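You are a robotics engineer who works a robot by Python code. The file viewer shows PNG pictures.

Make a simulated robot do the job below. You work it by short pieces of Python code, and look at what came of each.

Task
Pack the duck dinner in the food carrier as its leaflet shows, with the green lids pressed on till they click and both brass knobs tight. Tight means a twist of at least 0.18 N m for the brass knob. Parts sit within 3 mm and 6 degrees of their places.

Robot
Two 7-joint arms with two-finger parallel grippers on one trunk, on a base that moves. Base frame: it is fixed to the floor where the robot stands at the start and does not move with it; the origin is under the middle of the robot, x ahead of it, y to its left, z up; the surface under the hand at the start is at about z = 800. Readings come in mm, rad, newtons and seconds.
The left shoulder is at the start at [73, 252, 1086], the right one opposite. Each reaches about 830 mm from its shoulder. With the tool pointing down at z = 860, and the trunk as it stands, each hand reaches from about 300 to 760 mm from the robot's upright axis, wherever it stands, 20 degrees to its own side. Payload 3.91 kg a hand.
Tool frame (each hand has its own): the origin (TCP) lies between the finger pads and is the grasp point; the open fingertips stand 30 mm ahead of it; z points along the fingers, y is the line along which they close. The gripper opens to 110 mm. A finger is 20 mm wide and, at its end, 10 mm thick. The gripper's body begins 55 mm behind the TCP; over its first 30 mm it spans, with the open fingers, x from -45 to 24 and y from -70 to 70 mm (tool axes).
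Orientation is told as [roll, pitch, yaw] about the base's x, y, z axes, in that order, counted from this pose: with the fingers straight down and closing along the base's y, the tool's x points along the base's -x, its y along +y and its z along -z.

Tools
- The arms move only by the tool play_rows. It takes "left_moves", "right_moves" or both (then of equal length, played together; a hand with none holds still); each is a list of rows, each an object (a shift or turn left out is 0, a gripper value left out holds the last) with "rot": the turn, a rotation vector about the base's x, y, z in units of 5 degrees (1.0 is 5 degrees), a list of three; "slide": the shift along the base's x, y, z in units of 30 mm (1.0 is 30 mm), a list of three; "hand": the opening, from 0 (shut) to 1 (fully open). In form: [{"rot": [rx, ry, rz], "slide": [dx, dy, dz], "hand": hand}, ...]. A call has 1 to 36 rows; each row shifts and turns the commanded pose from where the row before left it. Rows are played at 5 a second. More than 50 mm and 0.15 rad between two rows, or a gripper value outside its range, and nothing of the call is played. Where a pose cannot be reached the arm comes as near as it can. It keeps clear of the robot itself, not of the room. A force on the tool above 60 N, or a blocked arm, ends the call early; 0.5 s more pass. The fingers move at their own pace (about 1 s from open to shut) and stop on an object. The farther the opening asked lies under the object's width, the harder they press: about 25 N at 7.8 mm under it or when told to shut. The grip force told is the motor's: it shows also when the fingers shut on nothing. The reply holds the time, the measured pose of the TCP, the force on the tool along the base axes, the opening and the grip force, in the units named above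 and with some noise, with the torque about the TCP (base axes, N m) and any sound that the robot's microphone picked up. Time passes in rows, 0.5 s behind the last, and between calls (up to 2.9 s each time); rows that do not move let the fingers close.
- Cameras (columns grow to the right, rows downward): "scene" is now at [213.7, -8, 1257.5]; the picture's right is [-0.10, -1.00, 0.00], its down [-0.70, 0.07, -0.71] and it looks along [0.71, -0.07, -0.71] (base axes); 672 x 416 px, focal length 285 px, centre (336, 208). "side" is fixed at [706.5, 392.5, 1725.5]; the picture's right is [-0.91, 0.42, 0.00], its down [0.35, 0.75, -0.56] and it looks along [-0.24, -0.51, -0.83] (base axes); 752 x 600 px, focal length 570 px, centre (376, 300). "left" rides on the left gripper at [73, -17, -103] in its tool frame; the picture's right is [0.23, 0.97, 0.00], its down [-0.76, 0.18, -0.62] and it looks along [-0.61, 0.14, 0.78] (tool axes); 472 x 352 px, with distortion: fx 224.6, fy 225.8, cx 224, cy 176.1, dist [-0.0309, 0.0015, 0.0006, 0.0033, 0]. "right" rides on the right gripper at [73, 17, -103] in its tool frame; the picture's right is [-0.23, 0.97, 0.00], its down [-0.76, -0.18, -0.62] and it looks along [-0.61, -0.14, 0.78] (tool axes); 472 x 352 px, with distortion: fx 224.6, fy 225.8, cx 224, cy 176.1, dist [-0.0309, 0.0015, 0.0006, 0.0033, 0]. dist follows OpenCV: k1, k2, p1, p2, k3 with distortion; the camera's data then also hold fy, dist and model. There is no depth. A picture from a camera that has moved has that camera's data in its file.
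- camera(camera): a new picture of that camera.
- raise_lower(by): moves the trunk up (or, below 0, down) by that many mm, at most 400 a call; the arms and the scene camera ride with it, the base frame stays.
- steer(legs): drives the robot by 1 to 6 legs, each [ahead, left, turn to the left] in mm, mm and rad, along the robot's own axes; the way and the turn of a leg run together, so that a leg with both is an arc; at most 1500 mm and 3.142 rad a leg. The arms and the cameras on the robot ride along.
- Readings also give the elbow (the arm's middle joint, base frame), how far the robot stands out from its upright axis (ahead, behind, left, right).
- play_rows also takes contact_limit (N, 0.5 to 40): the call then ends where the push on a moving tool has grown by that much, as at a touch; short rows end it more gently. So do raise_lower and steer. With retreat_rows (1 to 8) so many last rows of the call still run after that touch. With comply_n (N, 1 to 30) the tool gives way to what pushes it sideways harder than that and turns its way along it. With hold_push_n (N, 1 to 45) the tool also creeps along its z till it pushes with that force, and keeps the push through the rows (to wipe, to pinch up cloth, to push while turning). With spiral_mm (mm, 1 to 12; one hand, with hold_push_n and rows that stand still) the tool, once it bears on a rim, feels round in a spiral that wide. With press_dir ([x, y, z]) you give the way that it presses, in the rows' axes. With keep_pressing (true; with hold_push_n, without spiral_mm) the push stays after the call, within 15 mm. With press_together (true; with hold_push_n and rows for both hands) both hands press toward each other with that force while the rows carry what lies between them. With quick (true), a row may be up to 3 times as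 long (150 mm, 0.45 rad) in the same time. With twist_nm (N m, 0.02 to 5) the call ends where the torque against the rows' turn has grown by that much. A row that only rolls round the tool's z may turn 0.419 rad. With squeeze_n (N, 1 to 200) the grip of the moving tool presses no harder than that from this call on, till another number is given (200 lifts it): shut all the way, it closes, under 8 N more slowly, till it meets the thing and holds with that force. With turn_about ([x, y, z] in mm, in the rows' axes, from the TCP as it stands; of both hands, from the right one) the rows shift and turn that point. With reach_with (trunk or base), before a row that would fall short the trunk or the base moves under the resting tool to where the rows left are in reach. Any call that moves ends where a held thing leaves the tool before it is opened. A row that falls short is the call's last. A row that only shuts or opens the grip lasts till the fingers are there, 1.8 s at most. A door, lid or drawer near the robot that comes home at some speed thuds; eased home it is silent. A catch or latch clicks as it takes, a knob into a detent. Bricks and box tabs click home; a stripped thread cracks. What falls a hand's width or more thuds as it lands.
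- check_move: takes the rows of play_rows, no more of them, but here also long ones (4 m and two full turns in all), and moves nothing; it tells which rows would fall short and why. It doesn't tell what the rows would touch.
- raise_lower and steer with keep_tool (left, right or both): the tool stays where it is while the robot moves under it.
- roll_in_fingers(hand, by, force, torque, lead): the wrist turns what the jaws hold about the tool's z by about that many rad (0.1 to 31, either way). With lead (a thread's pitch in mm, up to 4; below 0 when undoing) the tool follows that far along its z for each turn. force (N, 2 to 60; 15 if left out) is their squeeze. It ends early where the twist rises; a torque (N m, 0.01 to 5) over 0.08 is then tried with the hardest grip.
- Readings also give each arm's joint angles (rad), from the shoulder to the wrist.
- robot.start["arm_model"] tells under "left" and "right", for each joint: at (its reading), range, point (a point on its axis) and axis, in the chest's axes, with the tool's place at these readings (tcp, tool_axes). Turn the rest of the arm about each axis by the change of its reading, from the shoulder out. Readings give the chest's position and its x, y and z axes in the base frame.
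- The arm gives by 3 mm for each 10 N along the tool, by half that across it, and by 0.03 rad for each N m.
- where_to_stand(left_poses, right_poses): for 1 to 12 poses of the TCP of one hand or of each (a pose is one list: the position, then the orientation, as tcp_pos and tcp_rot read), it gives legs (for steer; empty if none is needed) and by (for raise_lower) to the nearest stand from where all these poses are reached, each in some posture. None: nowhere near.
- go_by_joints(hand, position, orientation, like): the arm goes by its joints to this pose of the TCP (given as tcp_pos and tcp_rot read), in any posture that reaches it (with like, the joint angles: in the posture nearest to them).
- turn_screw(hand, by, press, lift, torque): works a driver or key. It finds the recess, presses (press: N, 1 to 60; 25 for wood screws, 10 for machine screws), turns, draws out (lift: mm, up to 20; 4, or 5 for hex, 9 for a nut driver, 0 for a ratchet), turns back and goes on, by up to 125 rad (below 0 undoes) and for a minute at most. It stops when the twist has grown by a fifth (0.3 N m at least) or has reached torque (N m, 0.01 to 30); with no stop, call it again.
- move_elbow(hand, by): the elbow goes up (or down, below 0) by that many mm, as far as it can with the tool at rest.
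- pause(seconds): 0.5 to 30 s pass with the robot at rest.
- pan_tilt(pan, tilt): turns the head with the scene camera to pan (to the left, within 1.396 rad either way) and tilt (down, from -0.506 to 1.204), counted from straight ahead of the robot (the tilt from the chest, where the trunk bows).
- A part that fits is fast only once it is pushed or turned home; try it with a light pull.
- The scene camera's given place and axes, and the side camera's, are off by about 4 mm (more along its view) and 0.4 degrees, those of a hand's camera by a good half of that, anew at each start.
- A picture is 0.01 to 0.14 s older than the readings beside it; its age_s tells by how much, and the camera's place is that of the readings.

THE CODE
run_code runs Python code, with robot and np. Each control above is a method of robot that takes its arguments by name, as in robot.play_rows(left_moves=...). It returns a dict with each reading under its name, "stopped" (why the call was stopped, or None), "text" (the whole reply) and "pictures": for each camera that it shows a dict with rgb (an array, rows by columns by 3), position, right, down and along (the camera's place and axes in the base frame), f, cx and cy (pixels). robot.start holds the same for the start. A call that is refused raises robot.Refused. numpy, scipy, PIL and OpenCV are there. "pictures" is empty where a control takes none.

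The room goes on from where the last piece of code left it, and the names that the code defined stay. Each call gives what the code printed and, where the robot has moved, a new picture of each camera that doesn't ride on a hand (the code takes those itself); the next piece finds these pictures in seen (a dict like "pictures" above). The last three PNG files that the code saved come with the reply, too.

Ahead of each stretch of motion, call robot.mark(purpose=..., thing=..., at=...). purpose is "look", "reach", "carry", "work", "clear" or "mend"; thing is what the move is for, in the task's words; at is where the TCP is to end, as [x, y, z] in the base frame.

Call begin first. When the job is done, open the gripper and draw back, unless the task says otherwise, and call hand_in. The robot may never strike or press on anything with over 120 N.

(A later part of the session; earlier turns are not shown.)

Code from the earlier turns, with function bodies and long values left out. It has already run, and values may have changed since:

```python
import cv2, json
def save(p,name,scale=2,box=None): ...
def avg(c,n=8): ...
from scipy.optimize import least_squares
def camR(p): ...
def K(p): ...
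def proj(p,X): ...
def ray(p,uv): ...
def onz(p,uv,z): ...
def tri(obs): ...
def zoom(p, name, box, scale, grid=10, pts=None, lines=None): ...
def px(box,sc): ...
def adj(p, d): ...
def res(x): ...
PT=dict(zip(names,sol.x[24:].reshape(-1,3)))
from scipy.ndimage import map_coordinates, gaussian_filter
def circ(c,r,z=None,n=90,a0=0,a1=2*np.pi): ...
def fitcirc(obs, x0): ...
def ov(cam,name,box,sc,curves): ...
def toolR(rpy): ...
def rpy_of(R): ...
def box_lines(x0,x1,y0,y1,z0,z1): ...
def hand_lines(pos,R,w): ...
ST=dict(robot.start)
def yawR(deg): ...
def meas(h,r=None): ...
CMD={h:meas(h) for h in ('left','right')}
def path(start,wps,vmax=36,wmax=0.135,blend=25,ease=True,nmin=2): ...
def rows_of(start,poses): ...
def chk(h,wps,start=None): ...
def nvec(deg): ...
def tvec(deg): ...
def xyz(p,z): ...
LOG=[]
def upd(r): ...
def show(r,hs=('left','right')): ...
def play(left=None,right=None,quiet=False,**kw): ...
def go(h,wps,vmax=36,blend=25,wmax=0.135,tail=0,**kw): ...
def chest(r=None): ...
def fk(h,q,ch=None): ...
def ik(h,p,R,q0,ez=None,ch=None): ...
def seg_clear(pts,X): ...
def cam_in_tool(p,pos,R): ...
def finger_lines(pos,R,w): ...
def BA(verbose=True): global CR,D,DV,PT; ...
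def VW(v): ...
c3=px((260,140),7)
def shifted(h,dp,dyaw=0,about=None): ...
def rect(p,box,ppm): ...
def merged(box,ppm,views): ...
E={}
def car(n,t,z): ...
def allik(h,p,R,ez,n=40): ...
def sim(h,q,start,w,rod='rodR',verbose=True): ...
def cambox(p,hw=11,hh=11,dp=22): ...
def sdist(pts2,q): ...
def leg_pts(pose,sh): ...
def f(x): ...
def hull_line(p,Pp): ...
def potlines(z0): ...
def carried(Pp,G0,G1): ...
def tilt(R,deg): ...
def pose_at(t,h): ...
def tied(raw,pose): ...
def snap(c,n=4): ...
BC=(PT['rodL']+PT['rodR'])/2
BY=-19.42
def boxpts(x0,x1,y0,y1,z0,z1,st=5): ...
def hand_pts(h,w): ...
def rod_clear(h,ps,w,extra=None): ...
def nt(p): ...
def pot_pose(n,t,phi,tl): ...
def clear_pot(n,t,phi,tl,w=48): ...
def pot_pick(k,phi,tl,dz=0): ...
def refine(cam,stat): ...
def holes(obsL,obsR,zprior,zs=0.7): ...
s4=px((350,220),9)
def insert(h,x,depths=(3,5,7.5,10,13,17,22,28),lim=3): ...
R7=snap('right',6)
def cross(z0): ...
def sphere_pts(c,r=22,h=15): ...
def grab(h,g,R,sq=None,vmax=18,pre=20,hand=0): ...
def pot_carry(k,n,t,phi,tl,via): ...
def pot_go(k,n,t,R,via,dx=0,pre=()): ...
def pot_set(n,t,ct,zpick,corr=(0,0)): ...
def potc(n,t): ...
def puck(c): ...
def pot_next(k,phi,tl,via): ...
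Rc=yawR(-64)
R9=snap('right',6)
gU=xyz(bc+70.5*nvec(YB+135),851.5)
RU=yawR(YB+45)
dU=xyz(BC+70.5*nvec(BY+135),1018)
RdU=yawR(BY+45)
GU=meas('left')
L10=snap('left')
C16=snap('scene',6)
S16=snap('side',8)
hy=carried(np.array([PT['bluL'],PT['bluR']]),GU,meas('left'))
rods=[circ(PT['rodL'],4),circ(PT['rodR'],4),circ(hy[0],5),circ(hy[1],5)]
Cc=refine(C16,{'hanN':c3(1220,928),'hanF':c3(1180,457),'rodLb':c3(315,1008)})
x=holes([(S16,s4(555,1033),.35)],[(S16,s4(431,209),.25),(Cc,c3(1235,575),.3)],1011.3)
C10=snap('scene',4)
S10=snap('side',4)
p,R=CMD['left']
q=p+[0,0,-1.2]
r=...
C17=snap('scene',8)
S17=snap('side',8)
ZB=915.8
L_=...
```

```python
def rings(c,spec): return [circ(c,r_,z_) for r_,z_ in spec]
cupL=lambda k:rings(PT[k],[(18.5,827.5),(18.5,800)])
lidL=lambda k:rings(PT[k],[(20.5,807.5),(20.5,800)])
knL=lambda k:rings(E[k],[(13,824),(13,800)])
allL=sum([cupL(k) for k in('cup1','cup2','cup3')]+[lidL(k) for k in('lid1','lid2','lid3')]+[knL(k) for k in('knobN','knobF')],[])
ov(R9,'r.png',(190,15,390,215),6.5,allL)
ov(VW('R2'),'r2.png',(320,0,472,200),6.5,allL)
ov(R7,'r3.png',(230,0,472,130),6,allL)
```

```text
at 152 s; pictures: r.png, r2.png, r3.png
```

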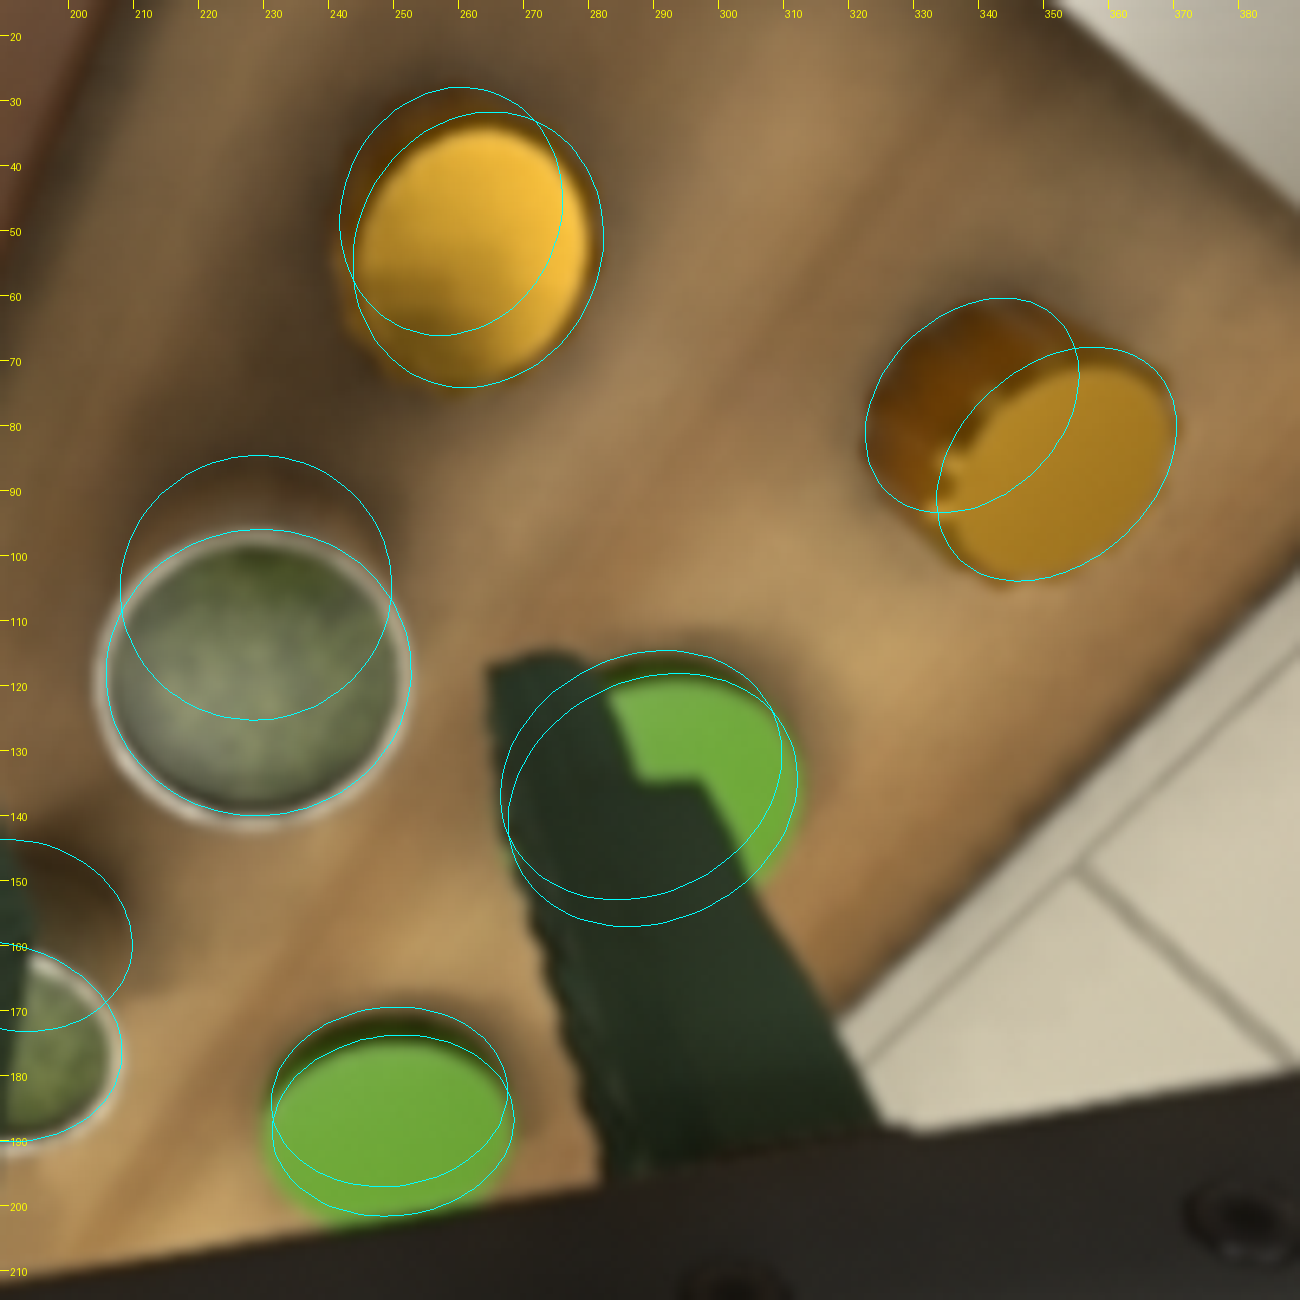

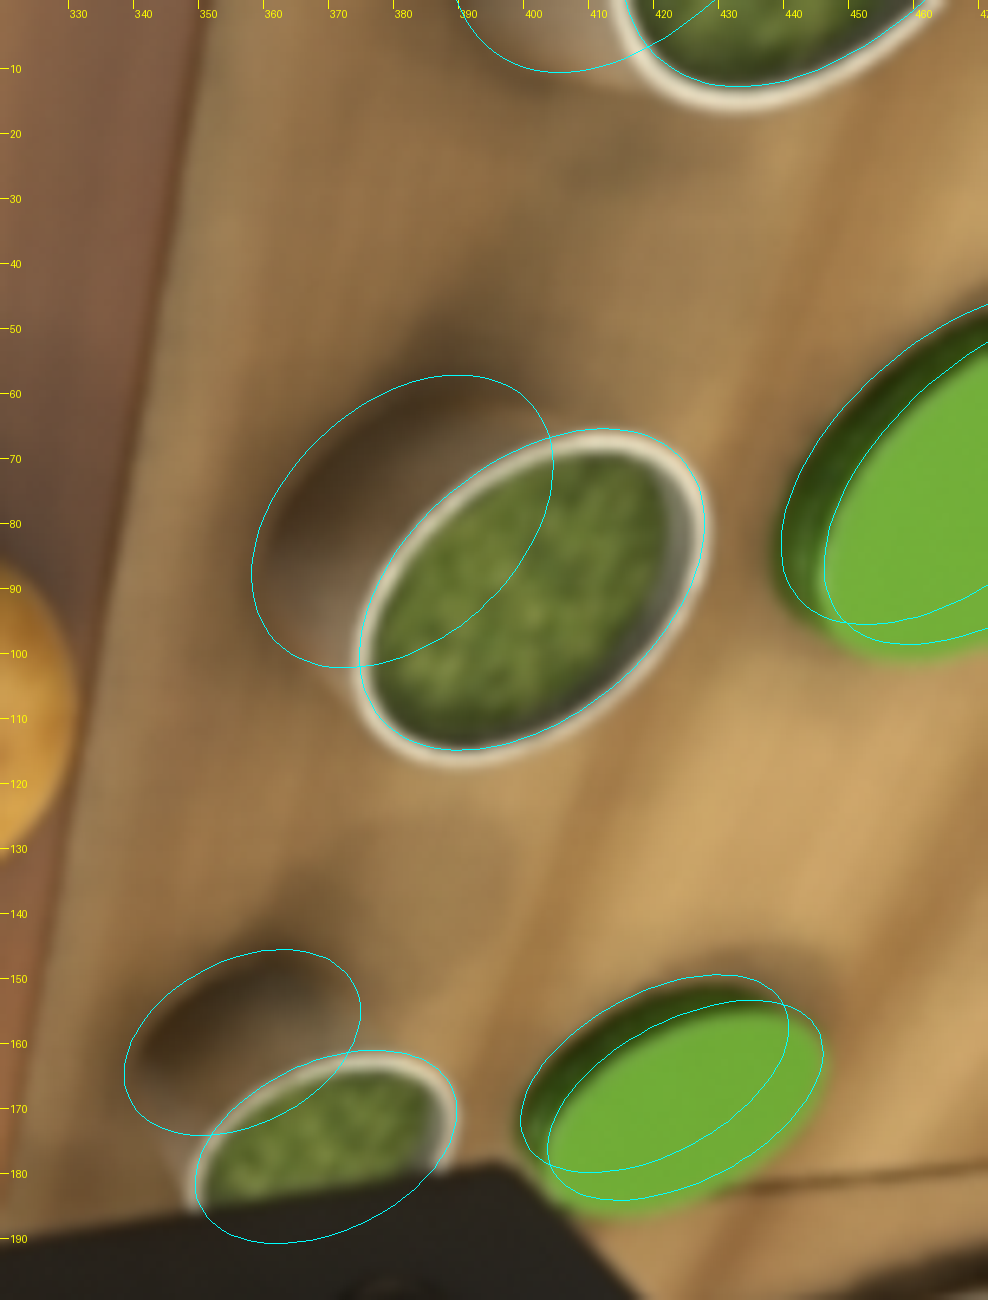

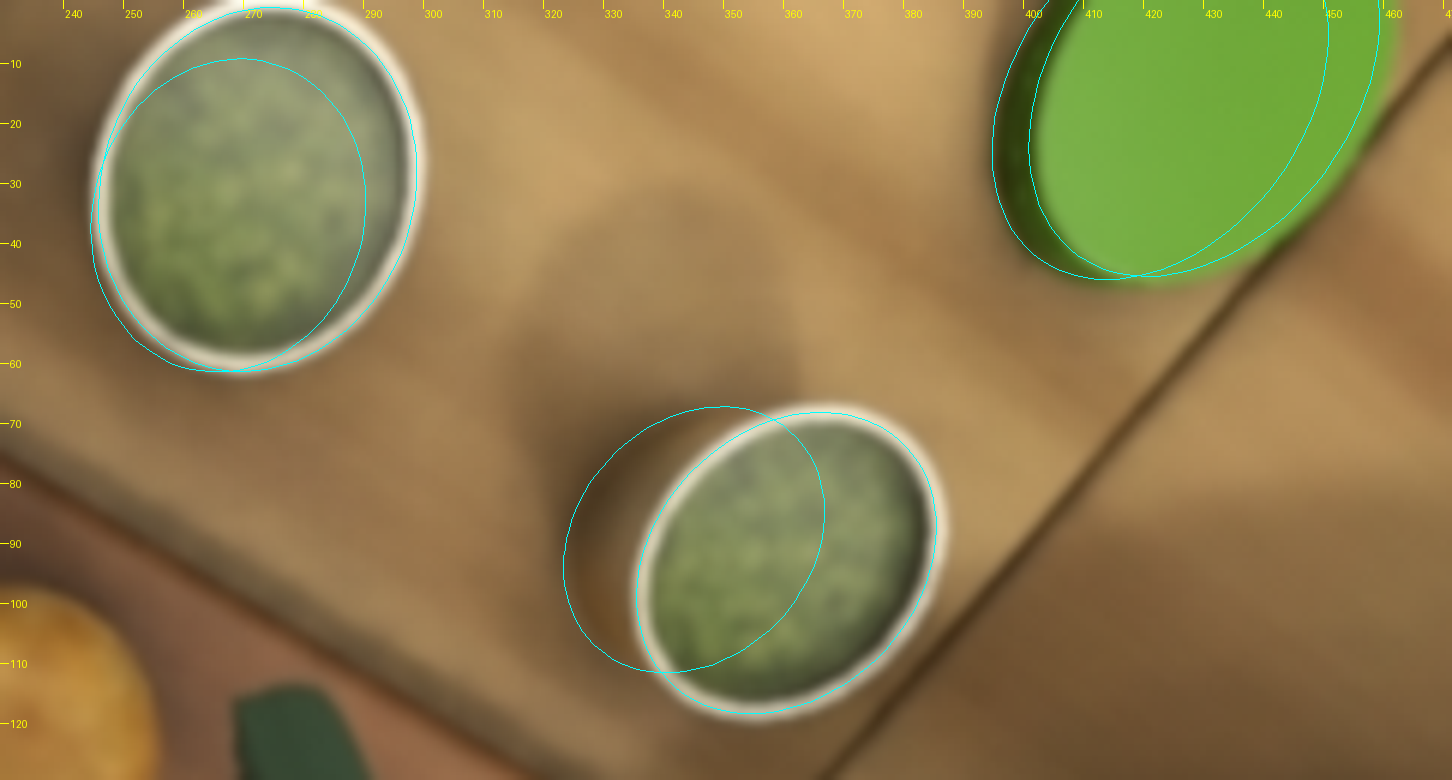

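```python
def ridge_fit(cam,c,r,span=2.5,mask=None,mode='ridge',chan=None,n=72,fixr=False,it=2):
    img=cam['rgb'].astype(float); g=img.mean(2) if chan is None else img@np.array(chan,float)
    g=gaussian_filter(g,0.6); c=np.array(c,float); r0=r
    for k in range(it):
        an=np.linspace(0,2*np.pi,n,endpoint=False); rr=np.arange(-span,span+.01,0.1); pts=[]
        for a in an:
            X=c+np.outer(r+rr,[np.cos(a),np.sin(a),0]); uv=proj(cam,X)
            if uv.min()<1 or uv[:,0].max()>g.shape[1]-2 or uv[:,1].max()>g.shape[0]-2: continue
            if mask is not None and not all(mask(u) for u in uv[[0,len(uv)//2,-1]]): continue
            v=map_coordinates(g,[uv[:,1],uv[:,0]],order=3)
            if mode=='fall': v=-np.gradient(v)
            i=v.argmax()
            if 1<i<len(v)-2 and (mode=='fall' or v[i]-max(v[:i].min(),v[i:].min())>6): pts.append(X[i])
        pts=np.array(pts)
        if len(pts)<8: return None
        s=least_squares(lambda x:np.r_[np.hypot(pts[:,0]-x[0],pts[:,1]-x[1])-x[2],(x[2]-r0)*(20 if fixr else 0.01)],[c[0],c[1],r],loss='cauchy',f_scale=0.25)
        c[:2]=s.x[:2]; r=s.x[2]; span=max(1.8,span*0.8)
    return dict(c=c,r=r,n=len(pts),sd=float(np.median(np.abs(s.fun))),pts=pts)
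def occl(cam,h,w,extra=()):
    m=np.zeros(cam['rgb'].shape[:2],np.uint8); pos,R=meas(h)
    for b in (boxpts(-11,11,w/2-.5,w/2+11,4,31,30),boxpts(-11,11,-w/2-11,-w/2+.5,4,31,30),boxpts(-12,12,w/2-.5,w/2+16,-55,5,60),boxpts(-12,12,-w/2-16,-w/2+.5,-55,5,60),boxpts(-24,25,-70,70,-90,-54,60)):
        cv2.fillConvexPoly(m,np.round(hull_line(cam,pos+b@R.T)).astype(np.int32),1)
    for Pp in extra: cv2.fillConvexPoly(m,np.round(hull_line(cam,Pp)).astype(np.int32),1)
    return lambda u: m[int(round(u[1])),int(round(u[0]))]==0
f_=ridge_fit(R9,xyz(PT['cup1'],828),18.3); print({k:v for k,v in f_.items() if k!='pts'},PT['cup1'])
ZFB=919.0; RC=yawR(BY)
gc=xyz(f_['c'],842.5)
robot.mark(purpose='reach',thing='sauce cup',at=gc.tolist())
r=grab('right',gc,Rc,10,vmax=16); G=meas('right'); zc=G[0][2]
def cup_carry(n):
    p=CMD['right'][0]; tg=car(n,0,zc+119+22)
    wp=[(xyz(p,930),Rc,None),(car(95,-120,1030),yawR(-35),None),(xyz(tg,1032),RC,None),(tg,RC,None)]
    if n<30: wp=[(xyz(p,940),Rc,None),(car(70,-130,1050),yawR(-35),None),(xyz(tg,1048),RC,None),(tg,RC,None)]
    cupT=boxpts(-19,19,-19,19,14,43,6); pc=path(CMD['right'],wp,blend=35,vmax=28); c=rod_clear('right',pc,38,cupT); print(len(pc),c); assert c[0]>7
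    low=min(q[0][2]-43 for q in pc if 52<np.hypot(*(q[0][:2]-BC[:2]))<95 or False); print('over rim',low-968); assert low>975
    robot.mark(purpose='carry',thing='sauce cup',at=car(n,0,zc+119).tolist())
    return play(right=pc+[pc[-1]])
def cup_look(n,others=()):
    cam=snap('right',6); m=meas('right'); w=ST['right_width']
    zr=m[0][2]-(zc-828); cc=ridge_fit(cam,xyz(m[0],zr),18.3,mask=occl(cam,'right',w-1))
    cupP=np.vstack([circ(cc['c'],20,zr+.5),circ(cc['c'],20,zr-28)])
    mk=occl(cam,'right',w,[cupP]+[np.vstack([circ(car(a,0,0),21,z_) for z_ in (ZFB,ZFB+29)]) for a in others]); est=[]; L=[circ(cc['c'],cc['r'])]
    print('cup',nt(cc['c']),round(cc['r'],2),cc['n'],round(cc['sd'],2),'tcp',nt(m[0]))
    for a in (44,0,-44):
        if a in others: f=ridge_fit(cam,car(a,0,ZFB+28),18.3,span=3,mask=occl(cam,'right',w,[cupP]),fixr=True)
        else: f=ridge_fit(cam,car(a,0,ZB+10.3),20.8,span=3,mask=mk,fixr=True)
        if f: print(' ring' if a not in others else ' cup ',a,nt(f['c'])-[a,0,0],round(f['r'],2),f['n'],round(f['sd'],2)); L.append(circ(f['c'],f['r'])); est.append((a,f))
    f=ridge_fit(cam,xyz(BC,ZB+52),70.5,span=4,mask=occl(cam,'right',w,[cupP]),chan=[-1,-0.3,1.3],n=120,fixr=True)
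    if f: print(' blue rim',nt(f['c']),f['n'],round(f['sd'],2)); L.append(circ(f['c'],f['r']))
    zoom(cam,'r.png',(80,0,380,230),4.5,lines=[proj(cam,l) for l in L]); return cam,cc,est
if 35<r['right_width']<41:
    cup_carry(44); cam,cc,est=cup_look(44)
```

```text
{'c': array([ 534.97, -338.35,  828.  ]), 'r': np.float64(18.63973050695745), 'n': 72, 'sd': 0.08226240445277} [ 535.2  -337.38  827.51]
t 154.7 stopped: None
  right [533.9, -340.1, 843.6] [ -0.29   0.11 -63.71] F [0.1, -0.3, 0.2] M [0.0, -0.01, -0.01] w 36.7 g 8.7 elb [288.0, -511.3, 1093.1]
  > left_mean force: [0.22, 0.02, 0.07]
  > right_mean force: [-0.04, -0.17, -0.01]
  > right joints allow a turn about the tool's z of: [4.363, -1.571]
18 (np.float64(45.0), 'rodR', array([ 493., -133., 1031.]), array([ 19., -19.,  36.]))
over rim 20.039190916342477
t 158.6 stopped: None
  right [488.9, -70.2, 985.6] [ -0.17   0.29 -19.19] F [0.7, 0.5, -0.8] M [0.0, 0.03, 0.04] w 36.7 g 9.0 elb [379.6, -360.3, 1168.2]
  > right joints allow a turn about the tool's z of: [4.887, -1.396]
cup [ 43.5  -0.2 970. ] 18.66 39 0.09 tcp [ 43.4   0.1 985.6]
 ring 44 [  1.1   0.1 926.1] 20.8 18 0.08
 ring 0 [  0.3  -0.4 926.1] 20.52 72 0.1
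 ring -44 [ -0.8  -0.4 926.1] 20.8 22 0.07
 blue rim [ -0.3  -0.3 967.8] 59 0.19
at 159 s; pictures: scene, side, r.png
```

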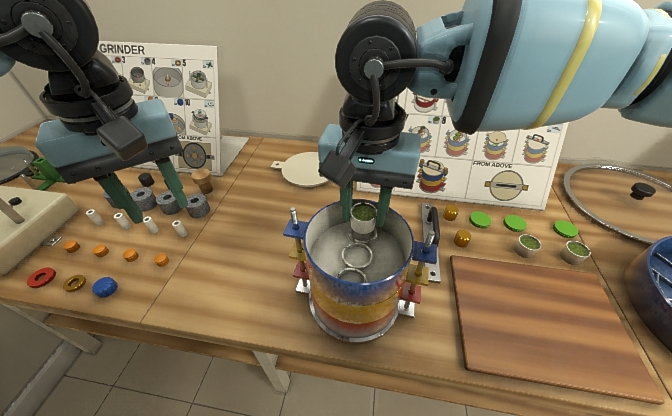

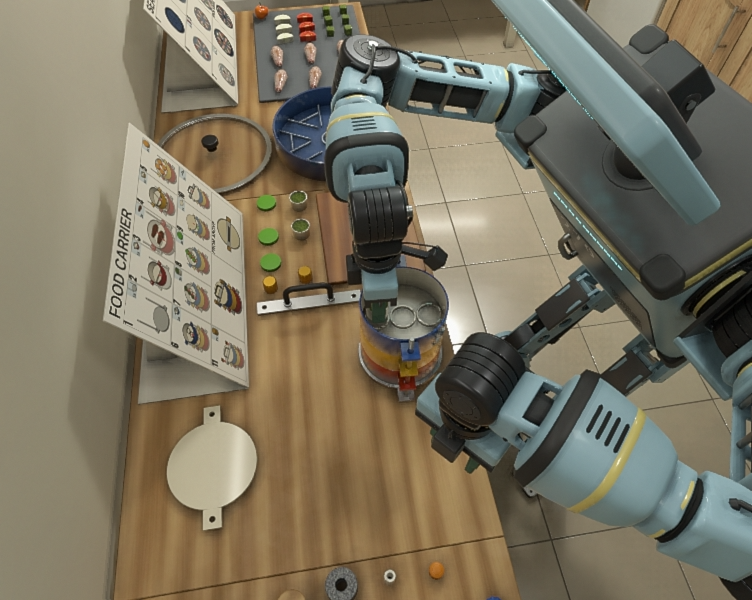

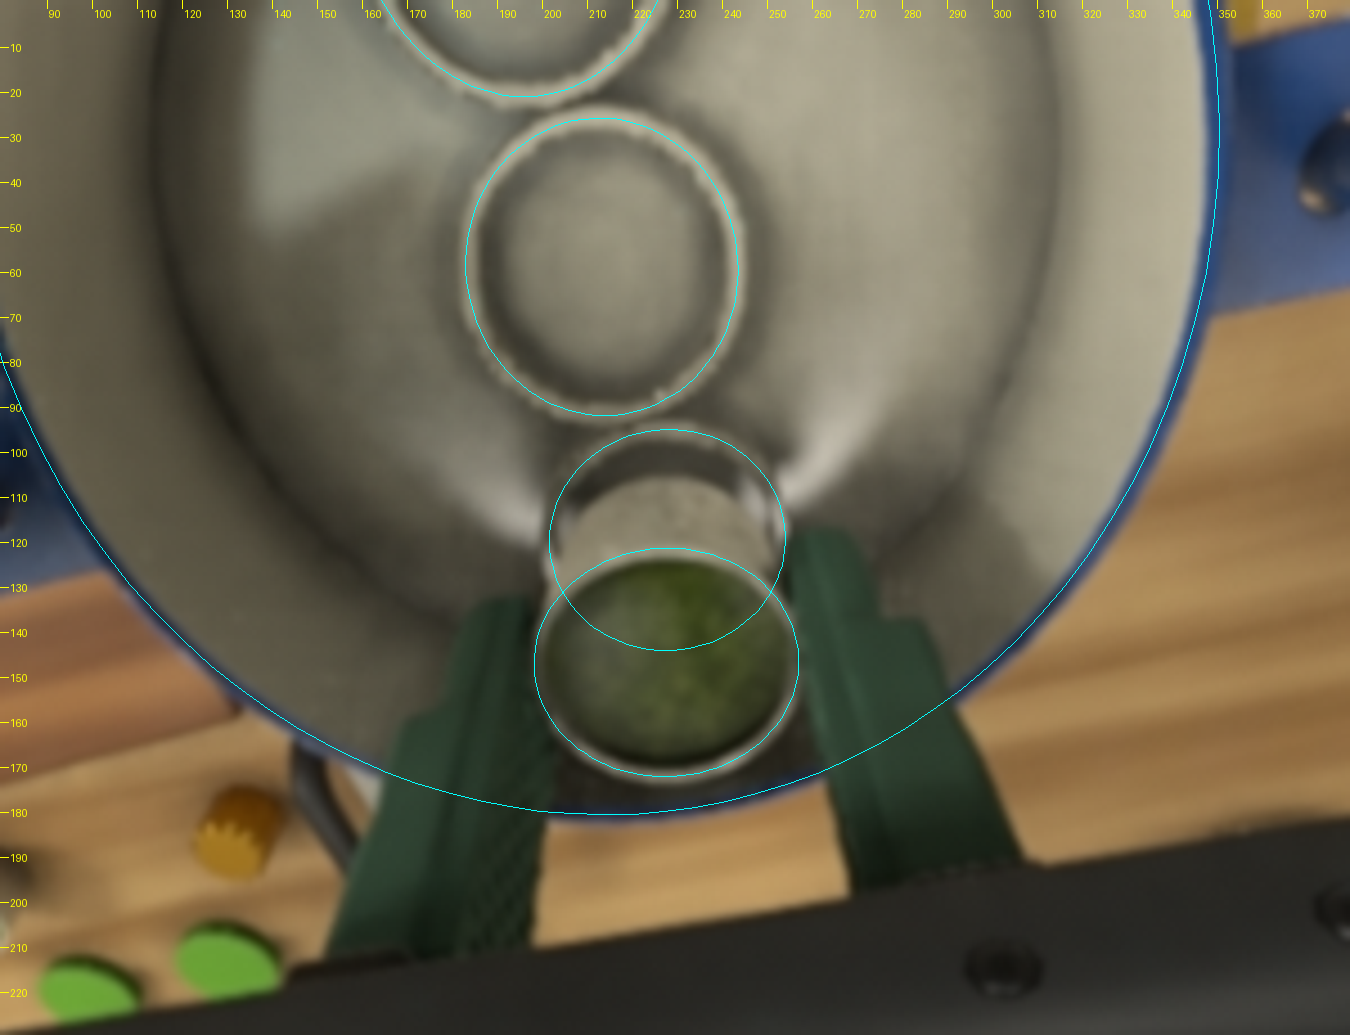

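```python
def cup_set(dn,dt):
    p,R=CMD['right']; q=p+dn*nvec(BY)+dt*tvec(BY); z0=meas('right')[0][2]-(zc+119)
    r=play(right=[(q-[0,0,d_],R,None) for d_ in (4,8,11,13,15,17,19,21,z0,z0+1.5,z0+3,z0+4.5)],contact_limit=3)
    print('above expected seat',meas('right')[0][2]-(zc+119),nt(meas('right')[0])); return r
r=cup_set(1.2,-0.1)
cam,cc,est=cup_look(44)
```

```text
t 161.4 stopped: stopped in row 11 (right hand): the force on the tool changed by as much as was asked; the commanded pose now lies on the row's line, as far along as the tool got
  right [489.1, -71.6, 962.7] [ -0.17   0.23 -19.19] F [0.2, -0.2, 1.5] M [-0.03, -0.04, -0.01] w 36.7 g 8.4 elb [378.0, -359.0, 1153.6]
  > right joints allow a turn about the tool's z of: [4.887, -1.396]
  > stopped in row 11 (right hand): the force on the tool changed by as much as was asked; the commanded pose now lies on the row's line, as far along as the tool got
above expected seat 0.10000000000002274 [ 44.1  -1.2 962.7]
cup [ 44.2  -1.5 947.1] 18.63 36 0.16 tcp [ 44.1  -1.2 962.7]
 ring 0 [ -0.8  -1.9 926.1] 20.39 68 0.1
 ring -44 [ -1.6  -1.9 926.1] 20.8 20 0.01
 blue rim [ -0.9  -1.9 967.8] 48 0.07
at 161 s; pictures: scene, side, r.png
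```

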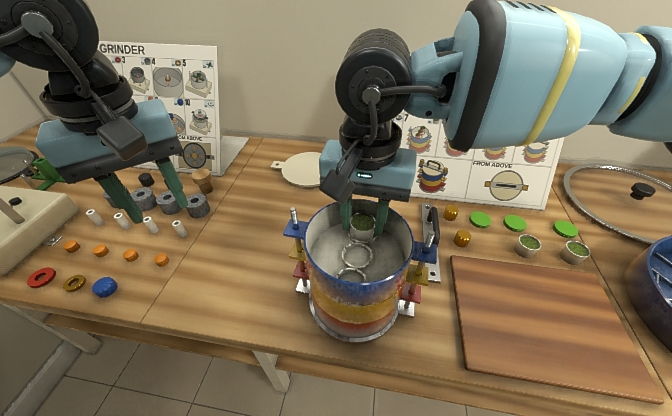

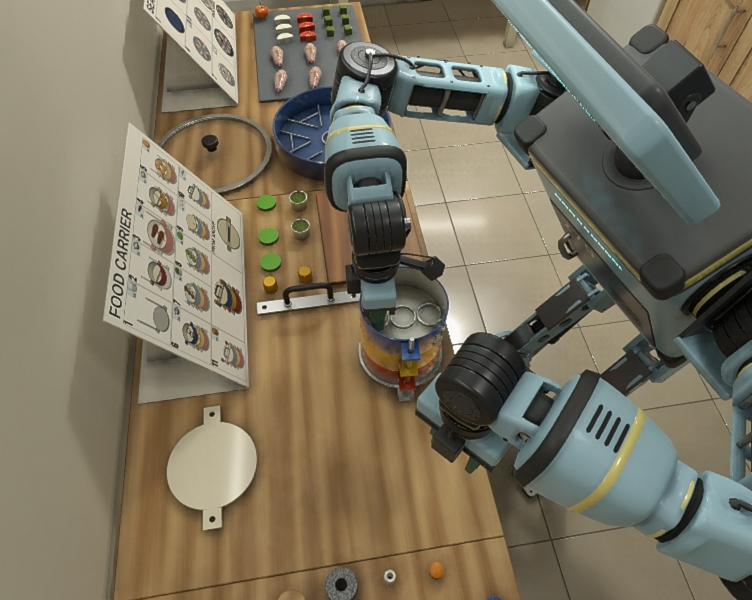

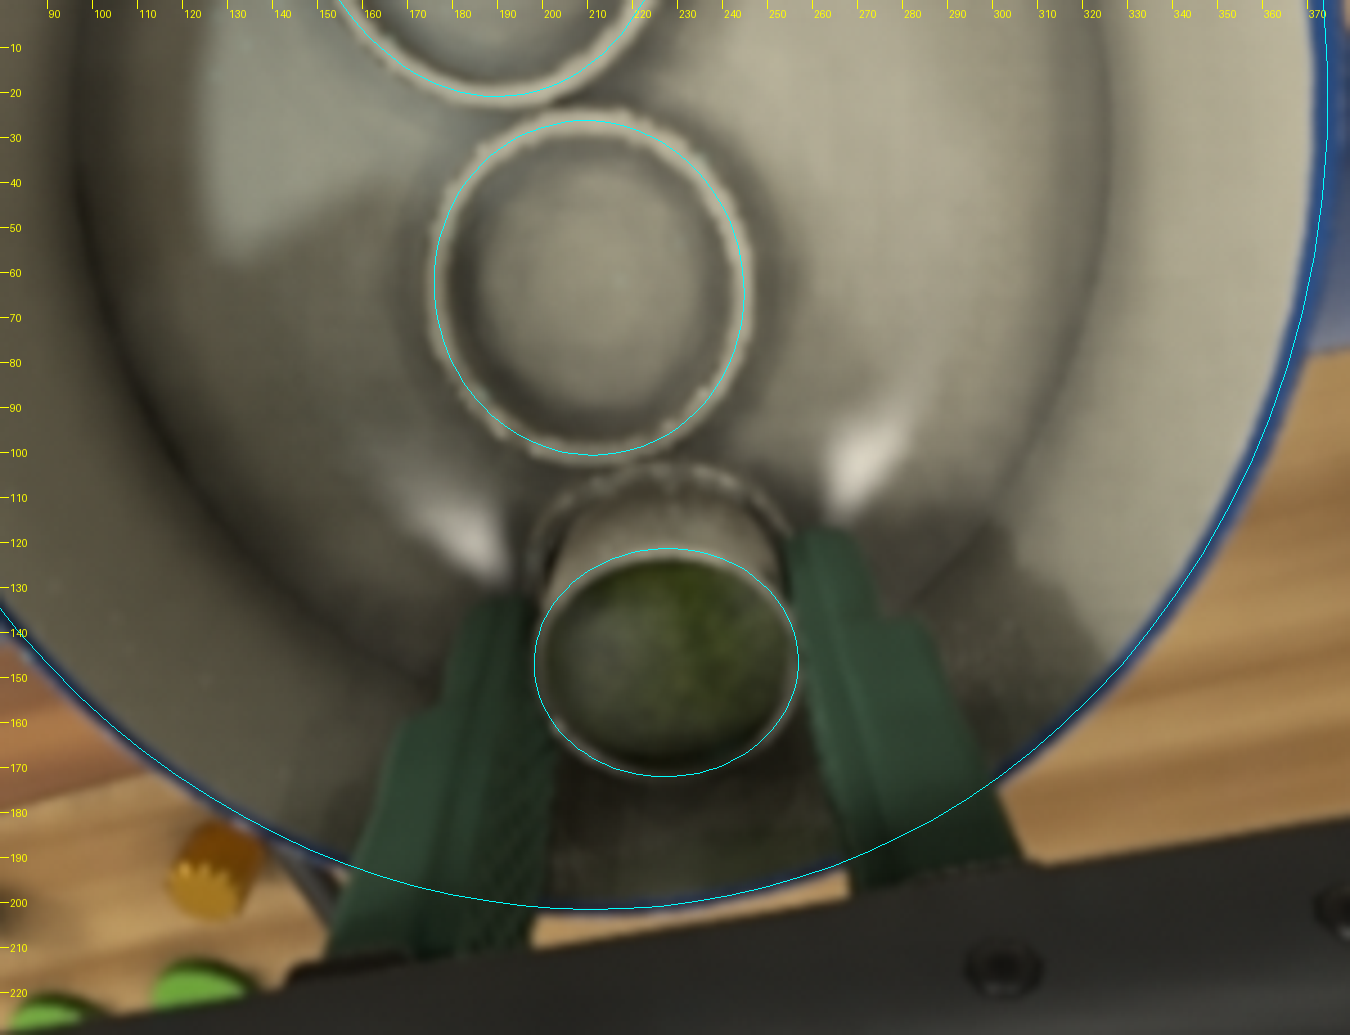

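```python
BIAS={'left':[],'right':[]}
def play(left=None,right=None,quiet=False,**kw):
    seq={h:list(v) for h,v in (('left',left),('right',right)) if v}
    n=max(len(v) for v in seq.values())
    for h in seq:
        while len(seq[h])<n: seq[h].append((seq[h][-1][0],seq[h][-1][1],None))
    assert n<=36,n
    r=robot.play_rows(**{h+'_moves':rows_of(CMD[h],v) for h,v in seq.items()},**kw)
    upd(r); LOG.append(r['text'])
    for h,v in seq.items():
        end=(np.array(v[-1][0],float),v[-1][1]); m=meas(h,r)
        if kw.get('comply_n') or kw.get('spiral_mm') or (r['stopped'] and 'measured one' in r['stopped']): CMD[h]=m
        elif r['stopped'] or kw.get('hold_push_n'):
            CMD[h]=(xyz(end[0],m[0][2]),end[1]) if np.linalg.norm(m[0][:2]-end[0][:2])<3.5 else m
        else: CMD[h]=end; BIAS[h].append(m[0]-end[0])
    if not quiet: show(r,tuple(seq))
    return r
# the last descent's commanded line, without the reading's scatter
CMD['right']=(xyz(car(44,0,0)+1.2*nvec(BY)-0.1*tvec(BY),CMD['right'][0][2]),RC)
def cup_next(k):
    p,R=CMD['right']; g=xyz(PT[k],842.5)+[-0.2,-0.6,0]
    wp=[(xyz(p,1035),R,None),(car(85,-125,1035),yawR(-35),50),(xyz(g,935),Rc,50),(xyz(g,875),Rc,50)]
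    pc=path((p,R),wp,blend=35,vmax=33); c=rod_clear('right',pc,50); print(len(pc),c); assert c[0]>7
    robot.mark(purpose='clear',thing='sauce cup',at=xyz(p,1035).tolist())
    play(right=[(p,R,43.5),(p,R,43.5),(p,R,43.5)],quiet=True)
    robot.mark(purpose='reach',thing='sauce cup',at=g.tolist())
    r=play(right=pc+path((pc[-1][0],Rc),[(g,Rc,None)],vmax=14,ease=False)+[(g,Rc,None),(g,Rc,0),(g,Rc,0)],squeeze_n=10)
    return r
r=cup_next('cup2'); zc=0.5*(meas('right')[0][2]+843.0)
if 35<r['right_width']<41:
    cup_carry(0); cam,cc,est=cup_look(0,others=(44,))
print(np.array(BIAS['right']))
```

```text
17 (np.float64(43.3), 'rodR', array([ 490.,  -97., 1034.]), array([ 10., -35.,  30.]))
t 168.0 stopped: None
  right [510.0, -403.0, 843.8] [  0.11   0.   -63.77] F [-0.1, -0.4, 0.1] M [0.03, 0.03, 0.0] w 36.5 g 9.1 elb [240.3, -541.6, 1093.9]
  > left_mean force: [0.25, -0.15, -0.12]
  > right_mean force: [-0.23, -0.16, 0.09]
  > right joints allow a turn about the tool's z of: [4.363, -1.396]
22 (np.float64(13.4), 'rodR', array([ 463., -153., 1049.]), array([ 19., -19.,  43.]))
over rim 37.969552888447424
t 172.9 stopped: None
  right [446.5, -56.7, 984.8] [ -0.11   0.23 -19.31] F [0.1, -0.2, -0.9] M [0.01, 0.01, 0.03] w 36.5 g 8.5 elb [375.1, -356.6, 1173.9]
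  > right joints allow a turn about the tool's z of: [4.712, -1.571]
cup [ -0.6  -1.4 969.4] 18.65 32 0.09 tcp [ -1.   -1.3 984.8]
 cup  44 [  1.4  -1.2 947. ] 18.3 22 0.08
 ring 0 [  0.3  -1.5 926.1] 20.8 20 0.24
 ring -44 [ -0.4  -1.7 926.1] 20.49 65 0.2
 blue rim [ -0.3  -1.7 967.8] 74 0.12
[[-1.4  -0.66  0.  ]
 [-1.48 -1.19  1.3 ]
 [-1.41 -0.89  0.4 ]]
at 173 s; pictures: scene, side, r.png
```

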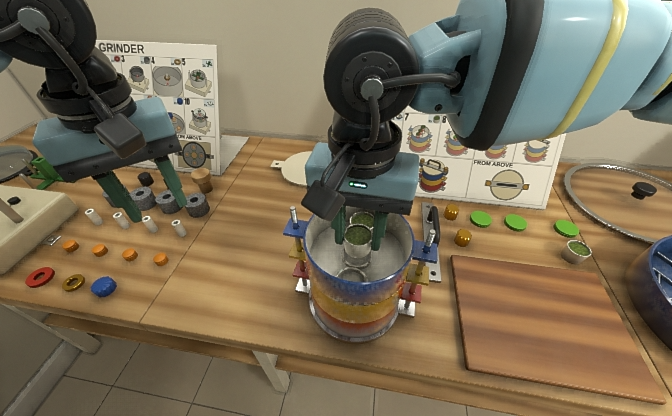

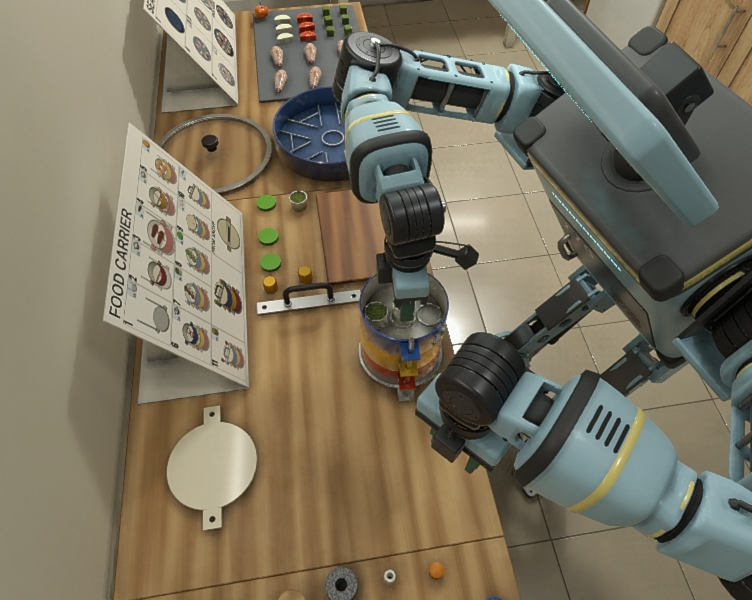

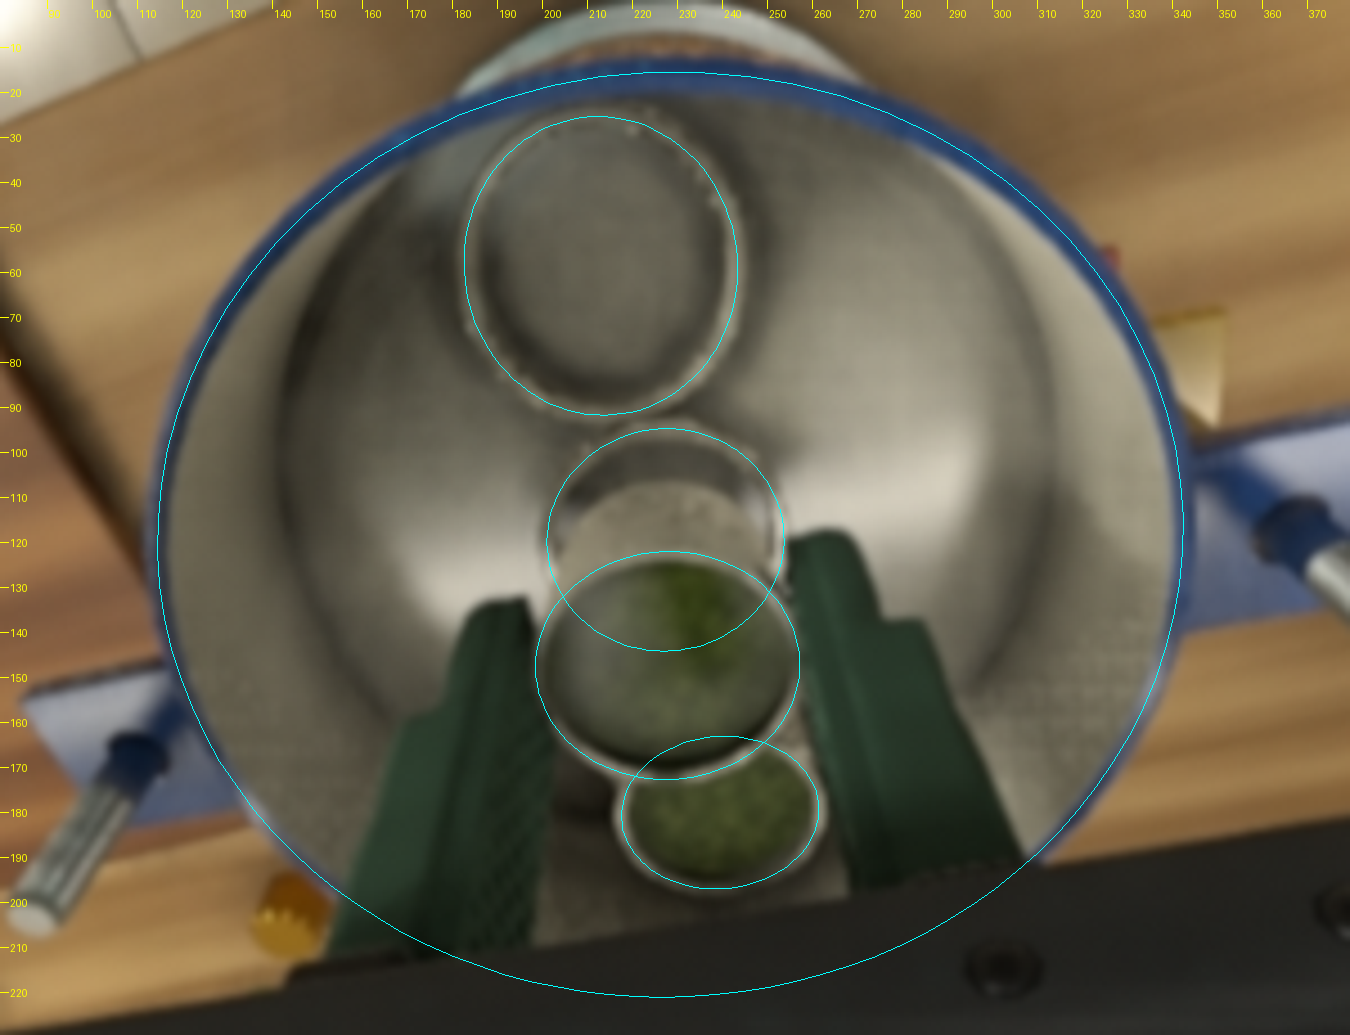

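```python
r=cup_set(0.6,-0.2)
if abs(meas('right')[0][2]-(zc+119))<2.2:
    r=cup_next('cup3'); zc=0.5*(meas('right')[0][2]+843.0)
    if 35<r['right_width']<41:
        p=CMD['right'][0]; tg=car(-44.4,0,zc+119+22)
        wp=[(xyz(p,940),Rc,None),(car(-10,-190,1055),yawR(-35),None),(xyz(tg,1058),RC,None),(tg,RC,None)]
        pc=path(CMD['right'],wp,blend=35,vmax=28); c=rod_clear('right',pc,38,boxpts(-19,19,-19,19,14,43,6)); print(len(pc),c); assert c[0]>7
        robot.mark(purpose='carry',thing='sauce cup',at=car(-44.4,0,zc+119).tolist())
        r=play(right=pc+[pc[-1]]); cam,cc,est=cup_look(-44,others=(44,0))
```

```text
t 175.6 stopped: stopped in row 11 (right hand): the force on the tool changed by as much as was asked; the commanded pose now lies on the row's line, as far along as the tool got
  right [447.1, -56.8, 964.1] [ -0.17   0.29 -19.14] F [0.4, 0.3, 0.7] M [0.01, -0.01, -0.01] w 36.5 g 9.2 elb [380.8, -359.3, 1164.8]
  > right joints allow a turn about the tool's z of: [4.712, -1.571]
  > stopped in row 11 (right hand): the force on the tool changed by as much as was asked; the commanded pose now lies on the row's line, as far along as the tool got
above expected seat 1.7000000000000455 [ -0.4  -1.2 964.1]
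20 (np.float64(17.5), 'rodR', array([ 463., -112., 1035.]), array([ 10., -35.,  30.]))
t 182.8 stopped: None
  right [486.2, -481.3, 840.7] [ -0.4    0.11 -63.88] F [0.9, 0.1, 0.4] M [-0.02, -0.01, 0.01] w 36.8 g 9.3 elb [196.6, -564.3, 1090.2]
  > left_mean force: [0.01, -0.01, 0.03]
  > right_mean force: [-0.06, -0.07, -0.04]
  > right joints allow a turn about the tool's z of: [4.538, -1.222]
26 (np.float64(15.4), 'rodR', array([ 387., -158., 1056.]), array([-19.,  19.,  43.]))
t 188.5 stopped: None
  right [403.8, -41.0, 981.9] [ -0.4   -0.11 -19.25] F [0.1, -0.7, -0.8] M [-0.01, -0.04, -0.01] w 36.8 g 9.7 elb [379.8, -344.1, 1186.6]
  > right joints allow a turn about the tool's z of: [4.538, -1.745]
cup [-45.1  -1.  968. ] 18.6 37 0.03 tcp [-46.5  -0.7 981.9]
 cup  0 [  0.1  -1.9 947. ] 18.3 21 0.1
 blue rim [ -0.3  -0.9 967.8] 38 0.16
at 189 s; pictures: scene, side, r.png
```

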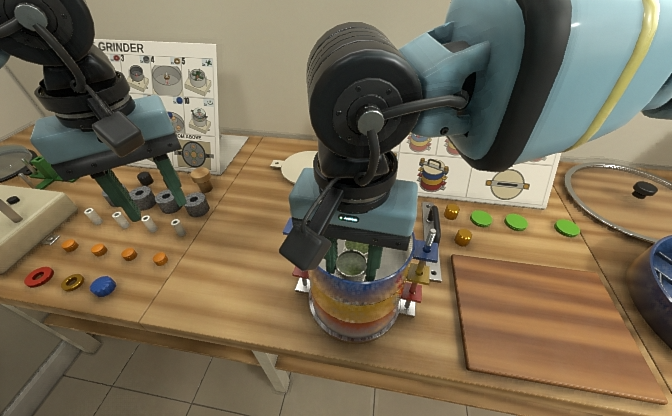

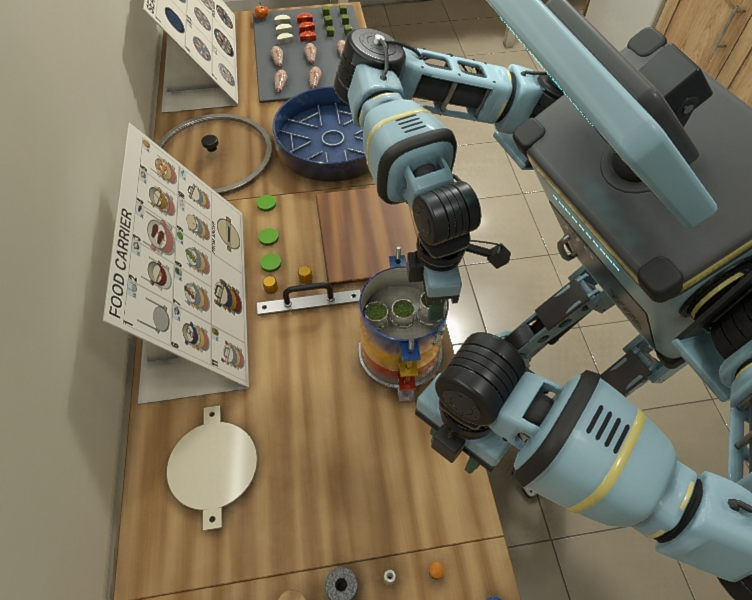

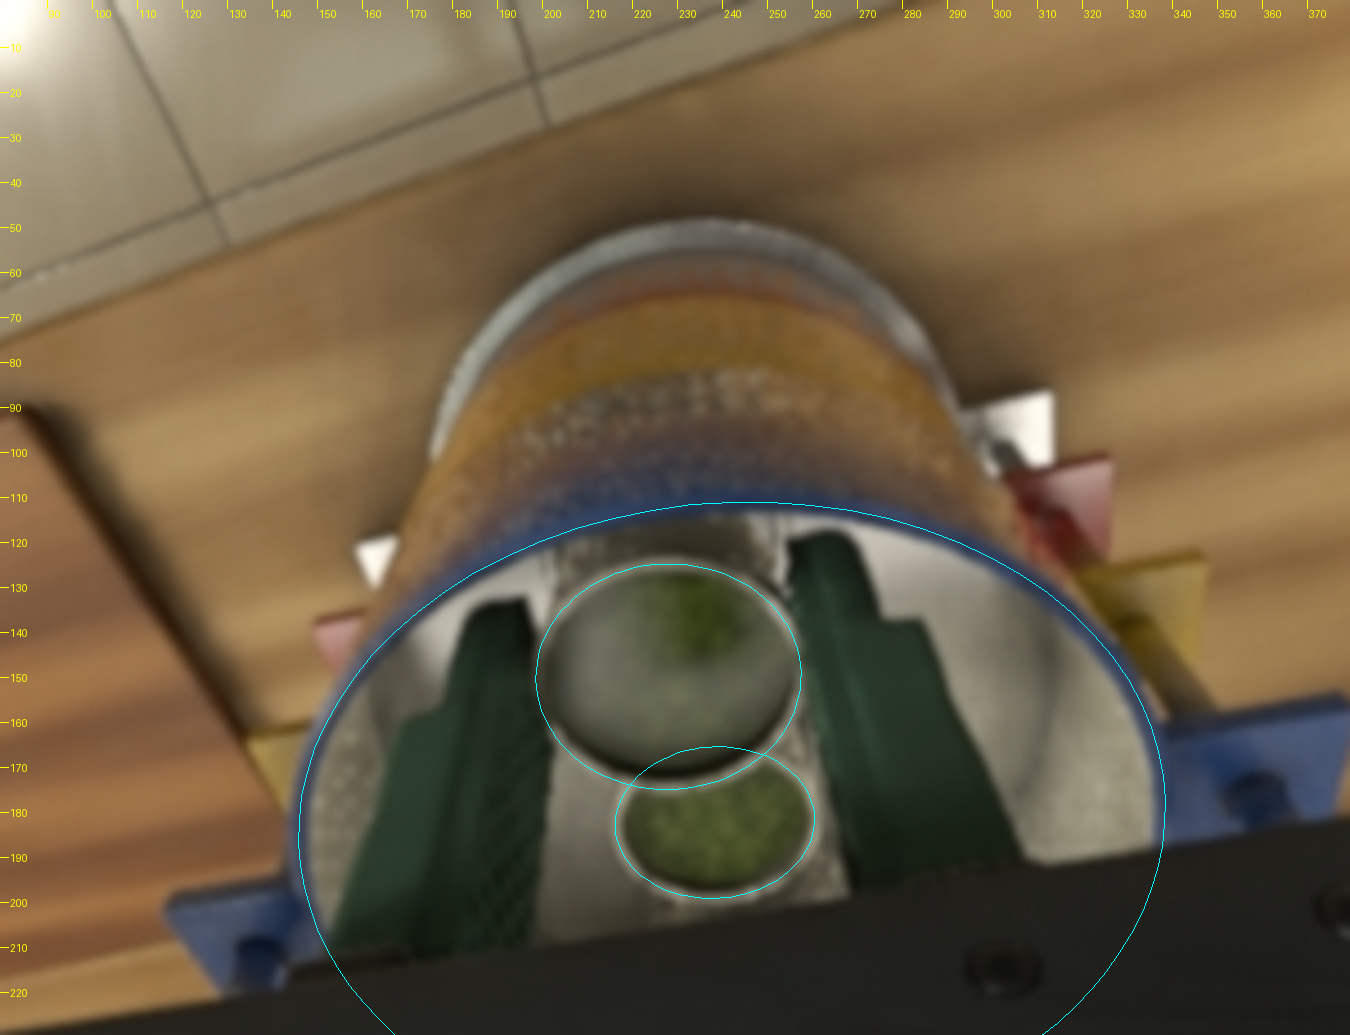

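```python
r=cup_set(0.6,0.0)
cam,cc,est=cup_look(-44,others=(44,0))
S18=snap('side',8); zoom(S18,'s.png',(350,250,460,360),9)
```

```text
t 190.9 stopped: stopped in row 10 (right hand): the force on the tool changed by as much as was asked; the commanded pose now lies on the row's line, as far along as the tool got
  right [403.9, -39.4, 961.1] [ -0.4   -0.11 -19.25] F [0.0, -0.4, -0.8] M [0.04, 0.0, 0.02] w 36.8 g 10.0 elb [382.4, -349.1, 1174.9]
  > right joints allow a turn about the tool's z of: [4.538, -1.745]
  > stopped in row 10 (right hand): the force on the tool changed by as much as was asked; the commanded pose now lies on the row's line, as far along as the tool got
above expected seat 0.25 [-47.    0.8 961.1]
cup [-45.8   0.3 947.2] 18.75 23 0.04 tcp [-47.    0.8 961.1]
 cup  0 [ -0.   -0.2 947. ] 18.3 22 0.08
 blue rim [ -1.1   0.5 967.8] 23 0.05
at 191 s; pictures: scene, side, r.png, s.png
```

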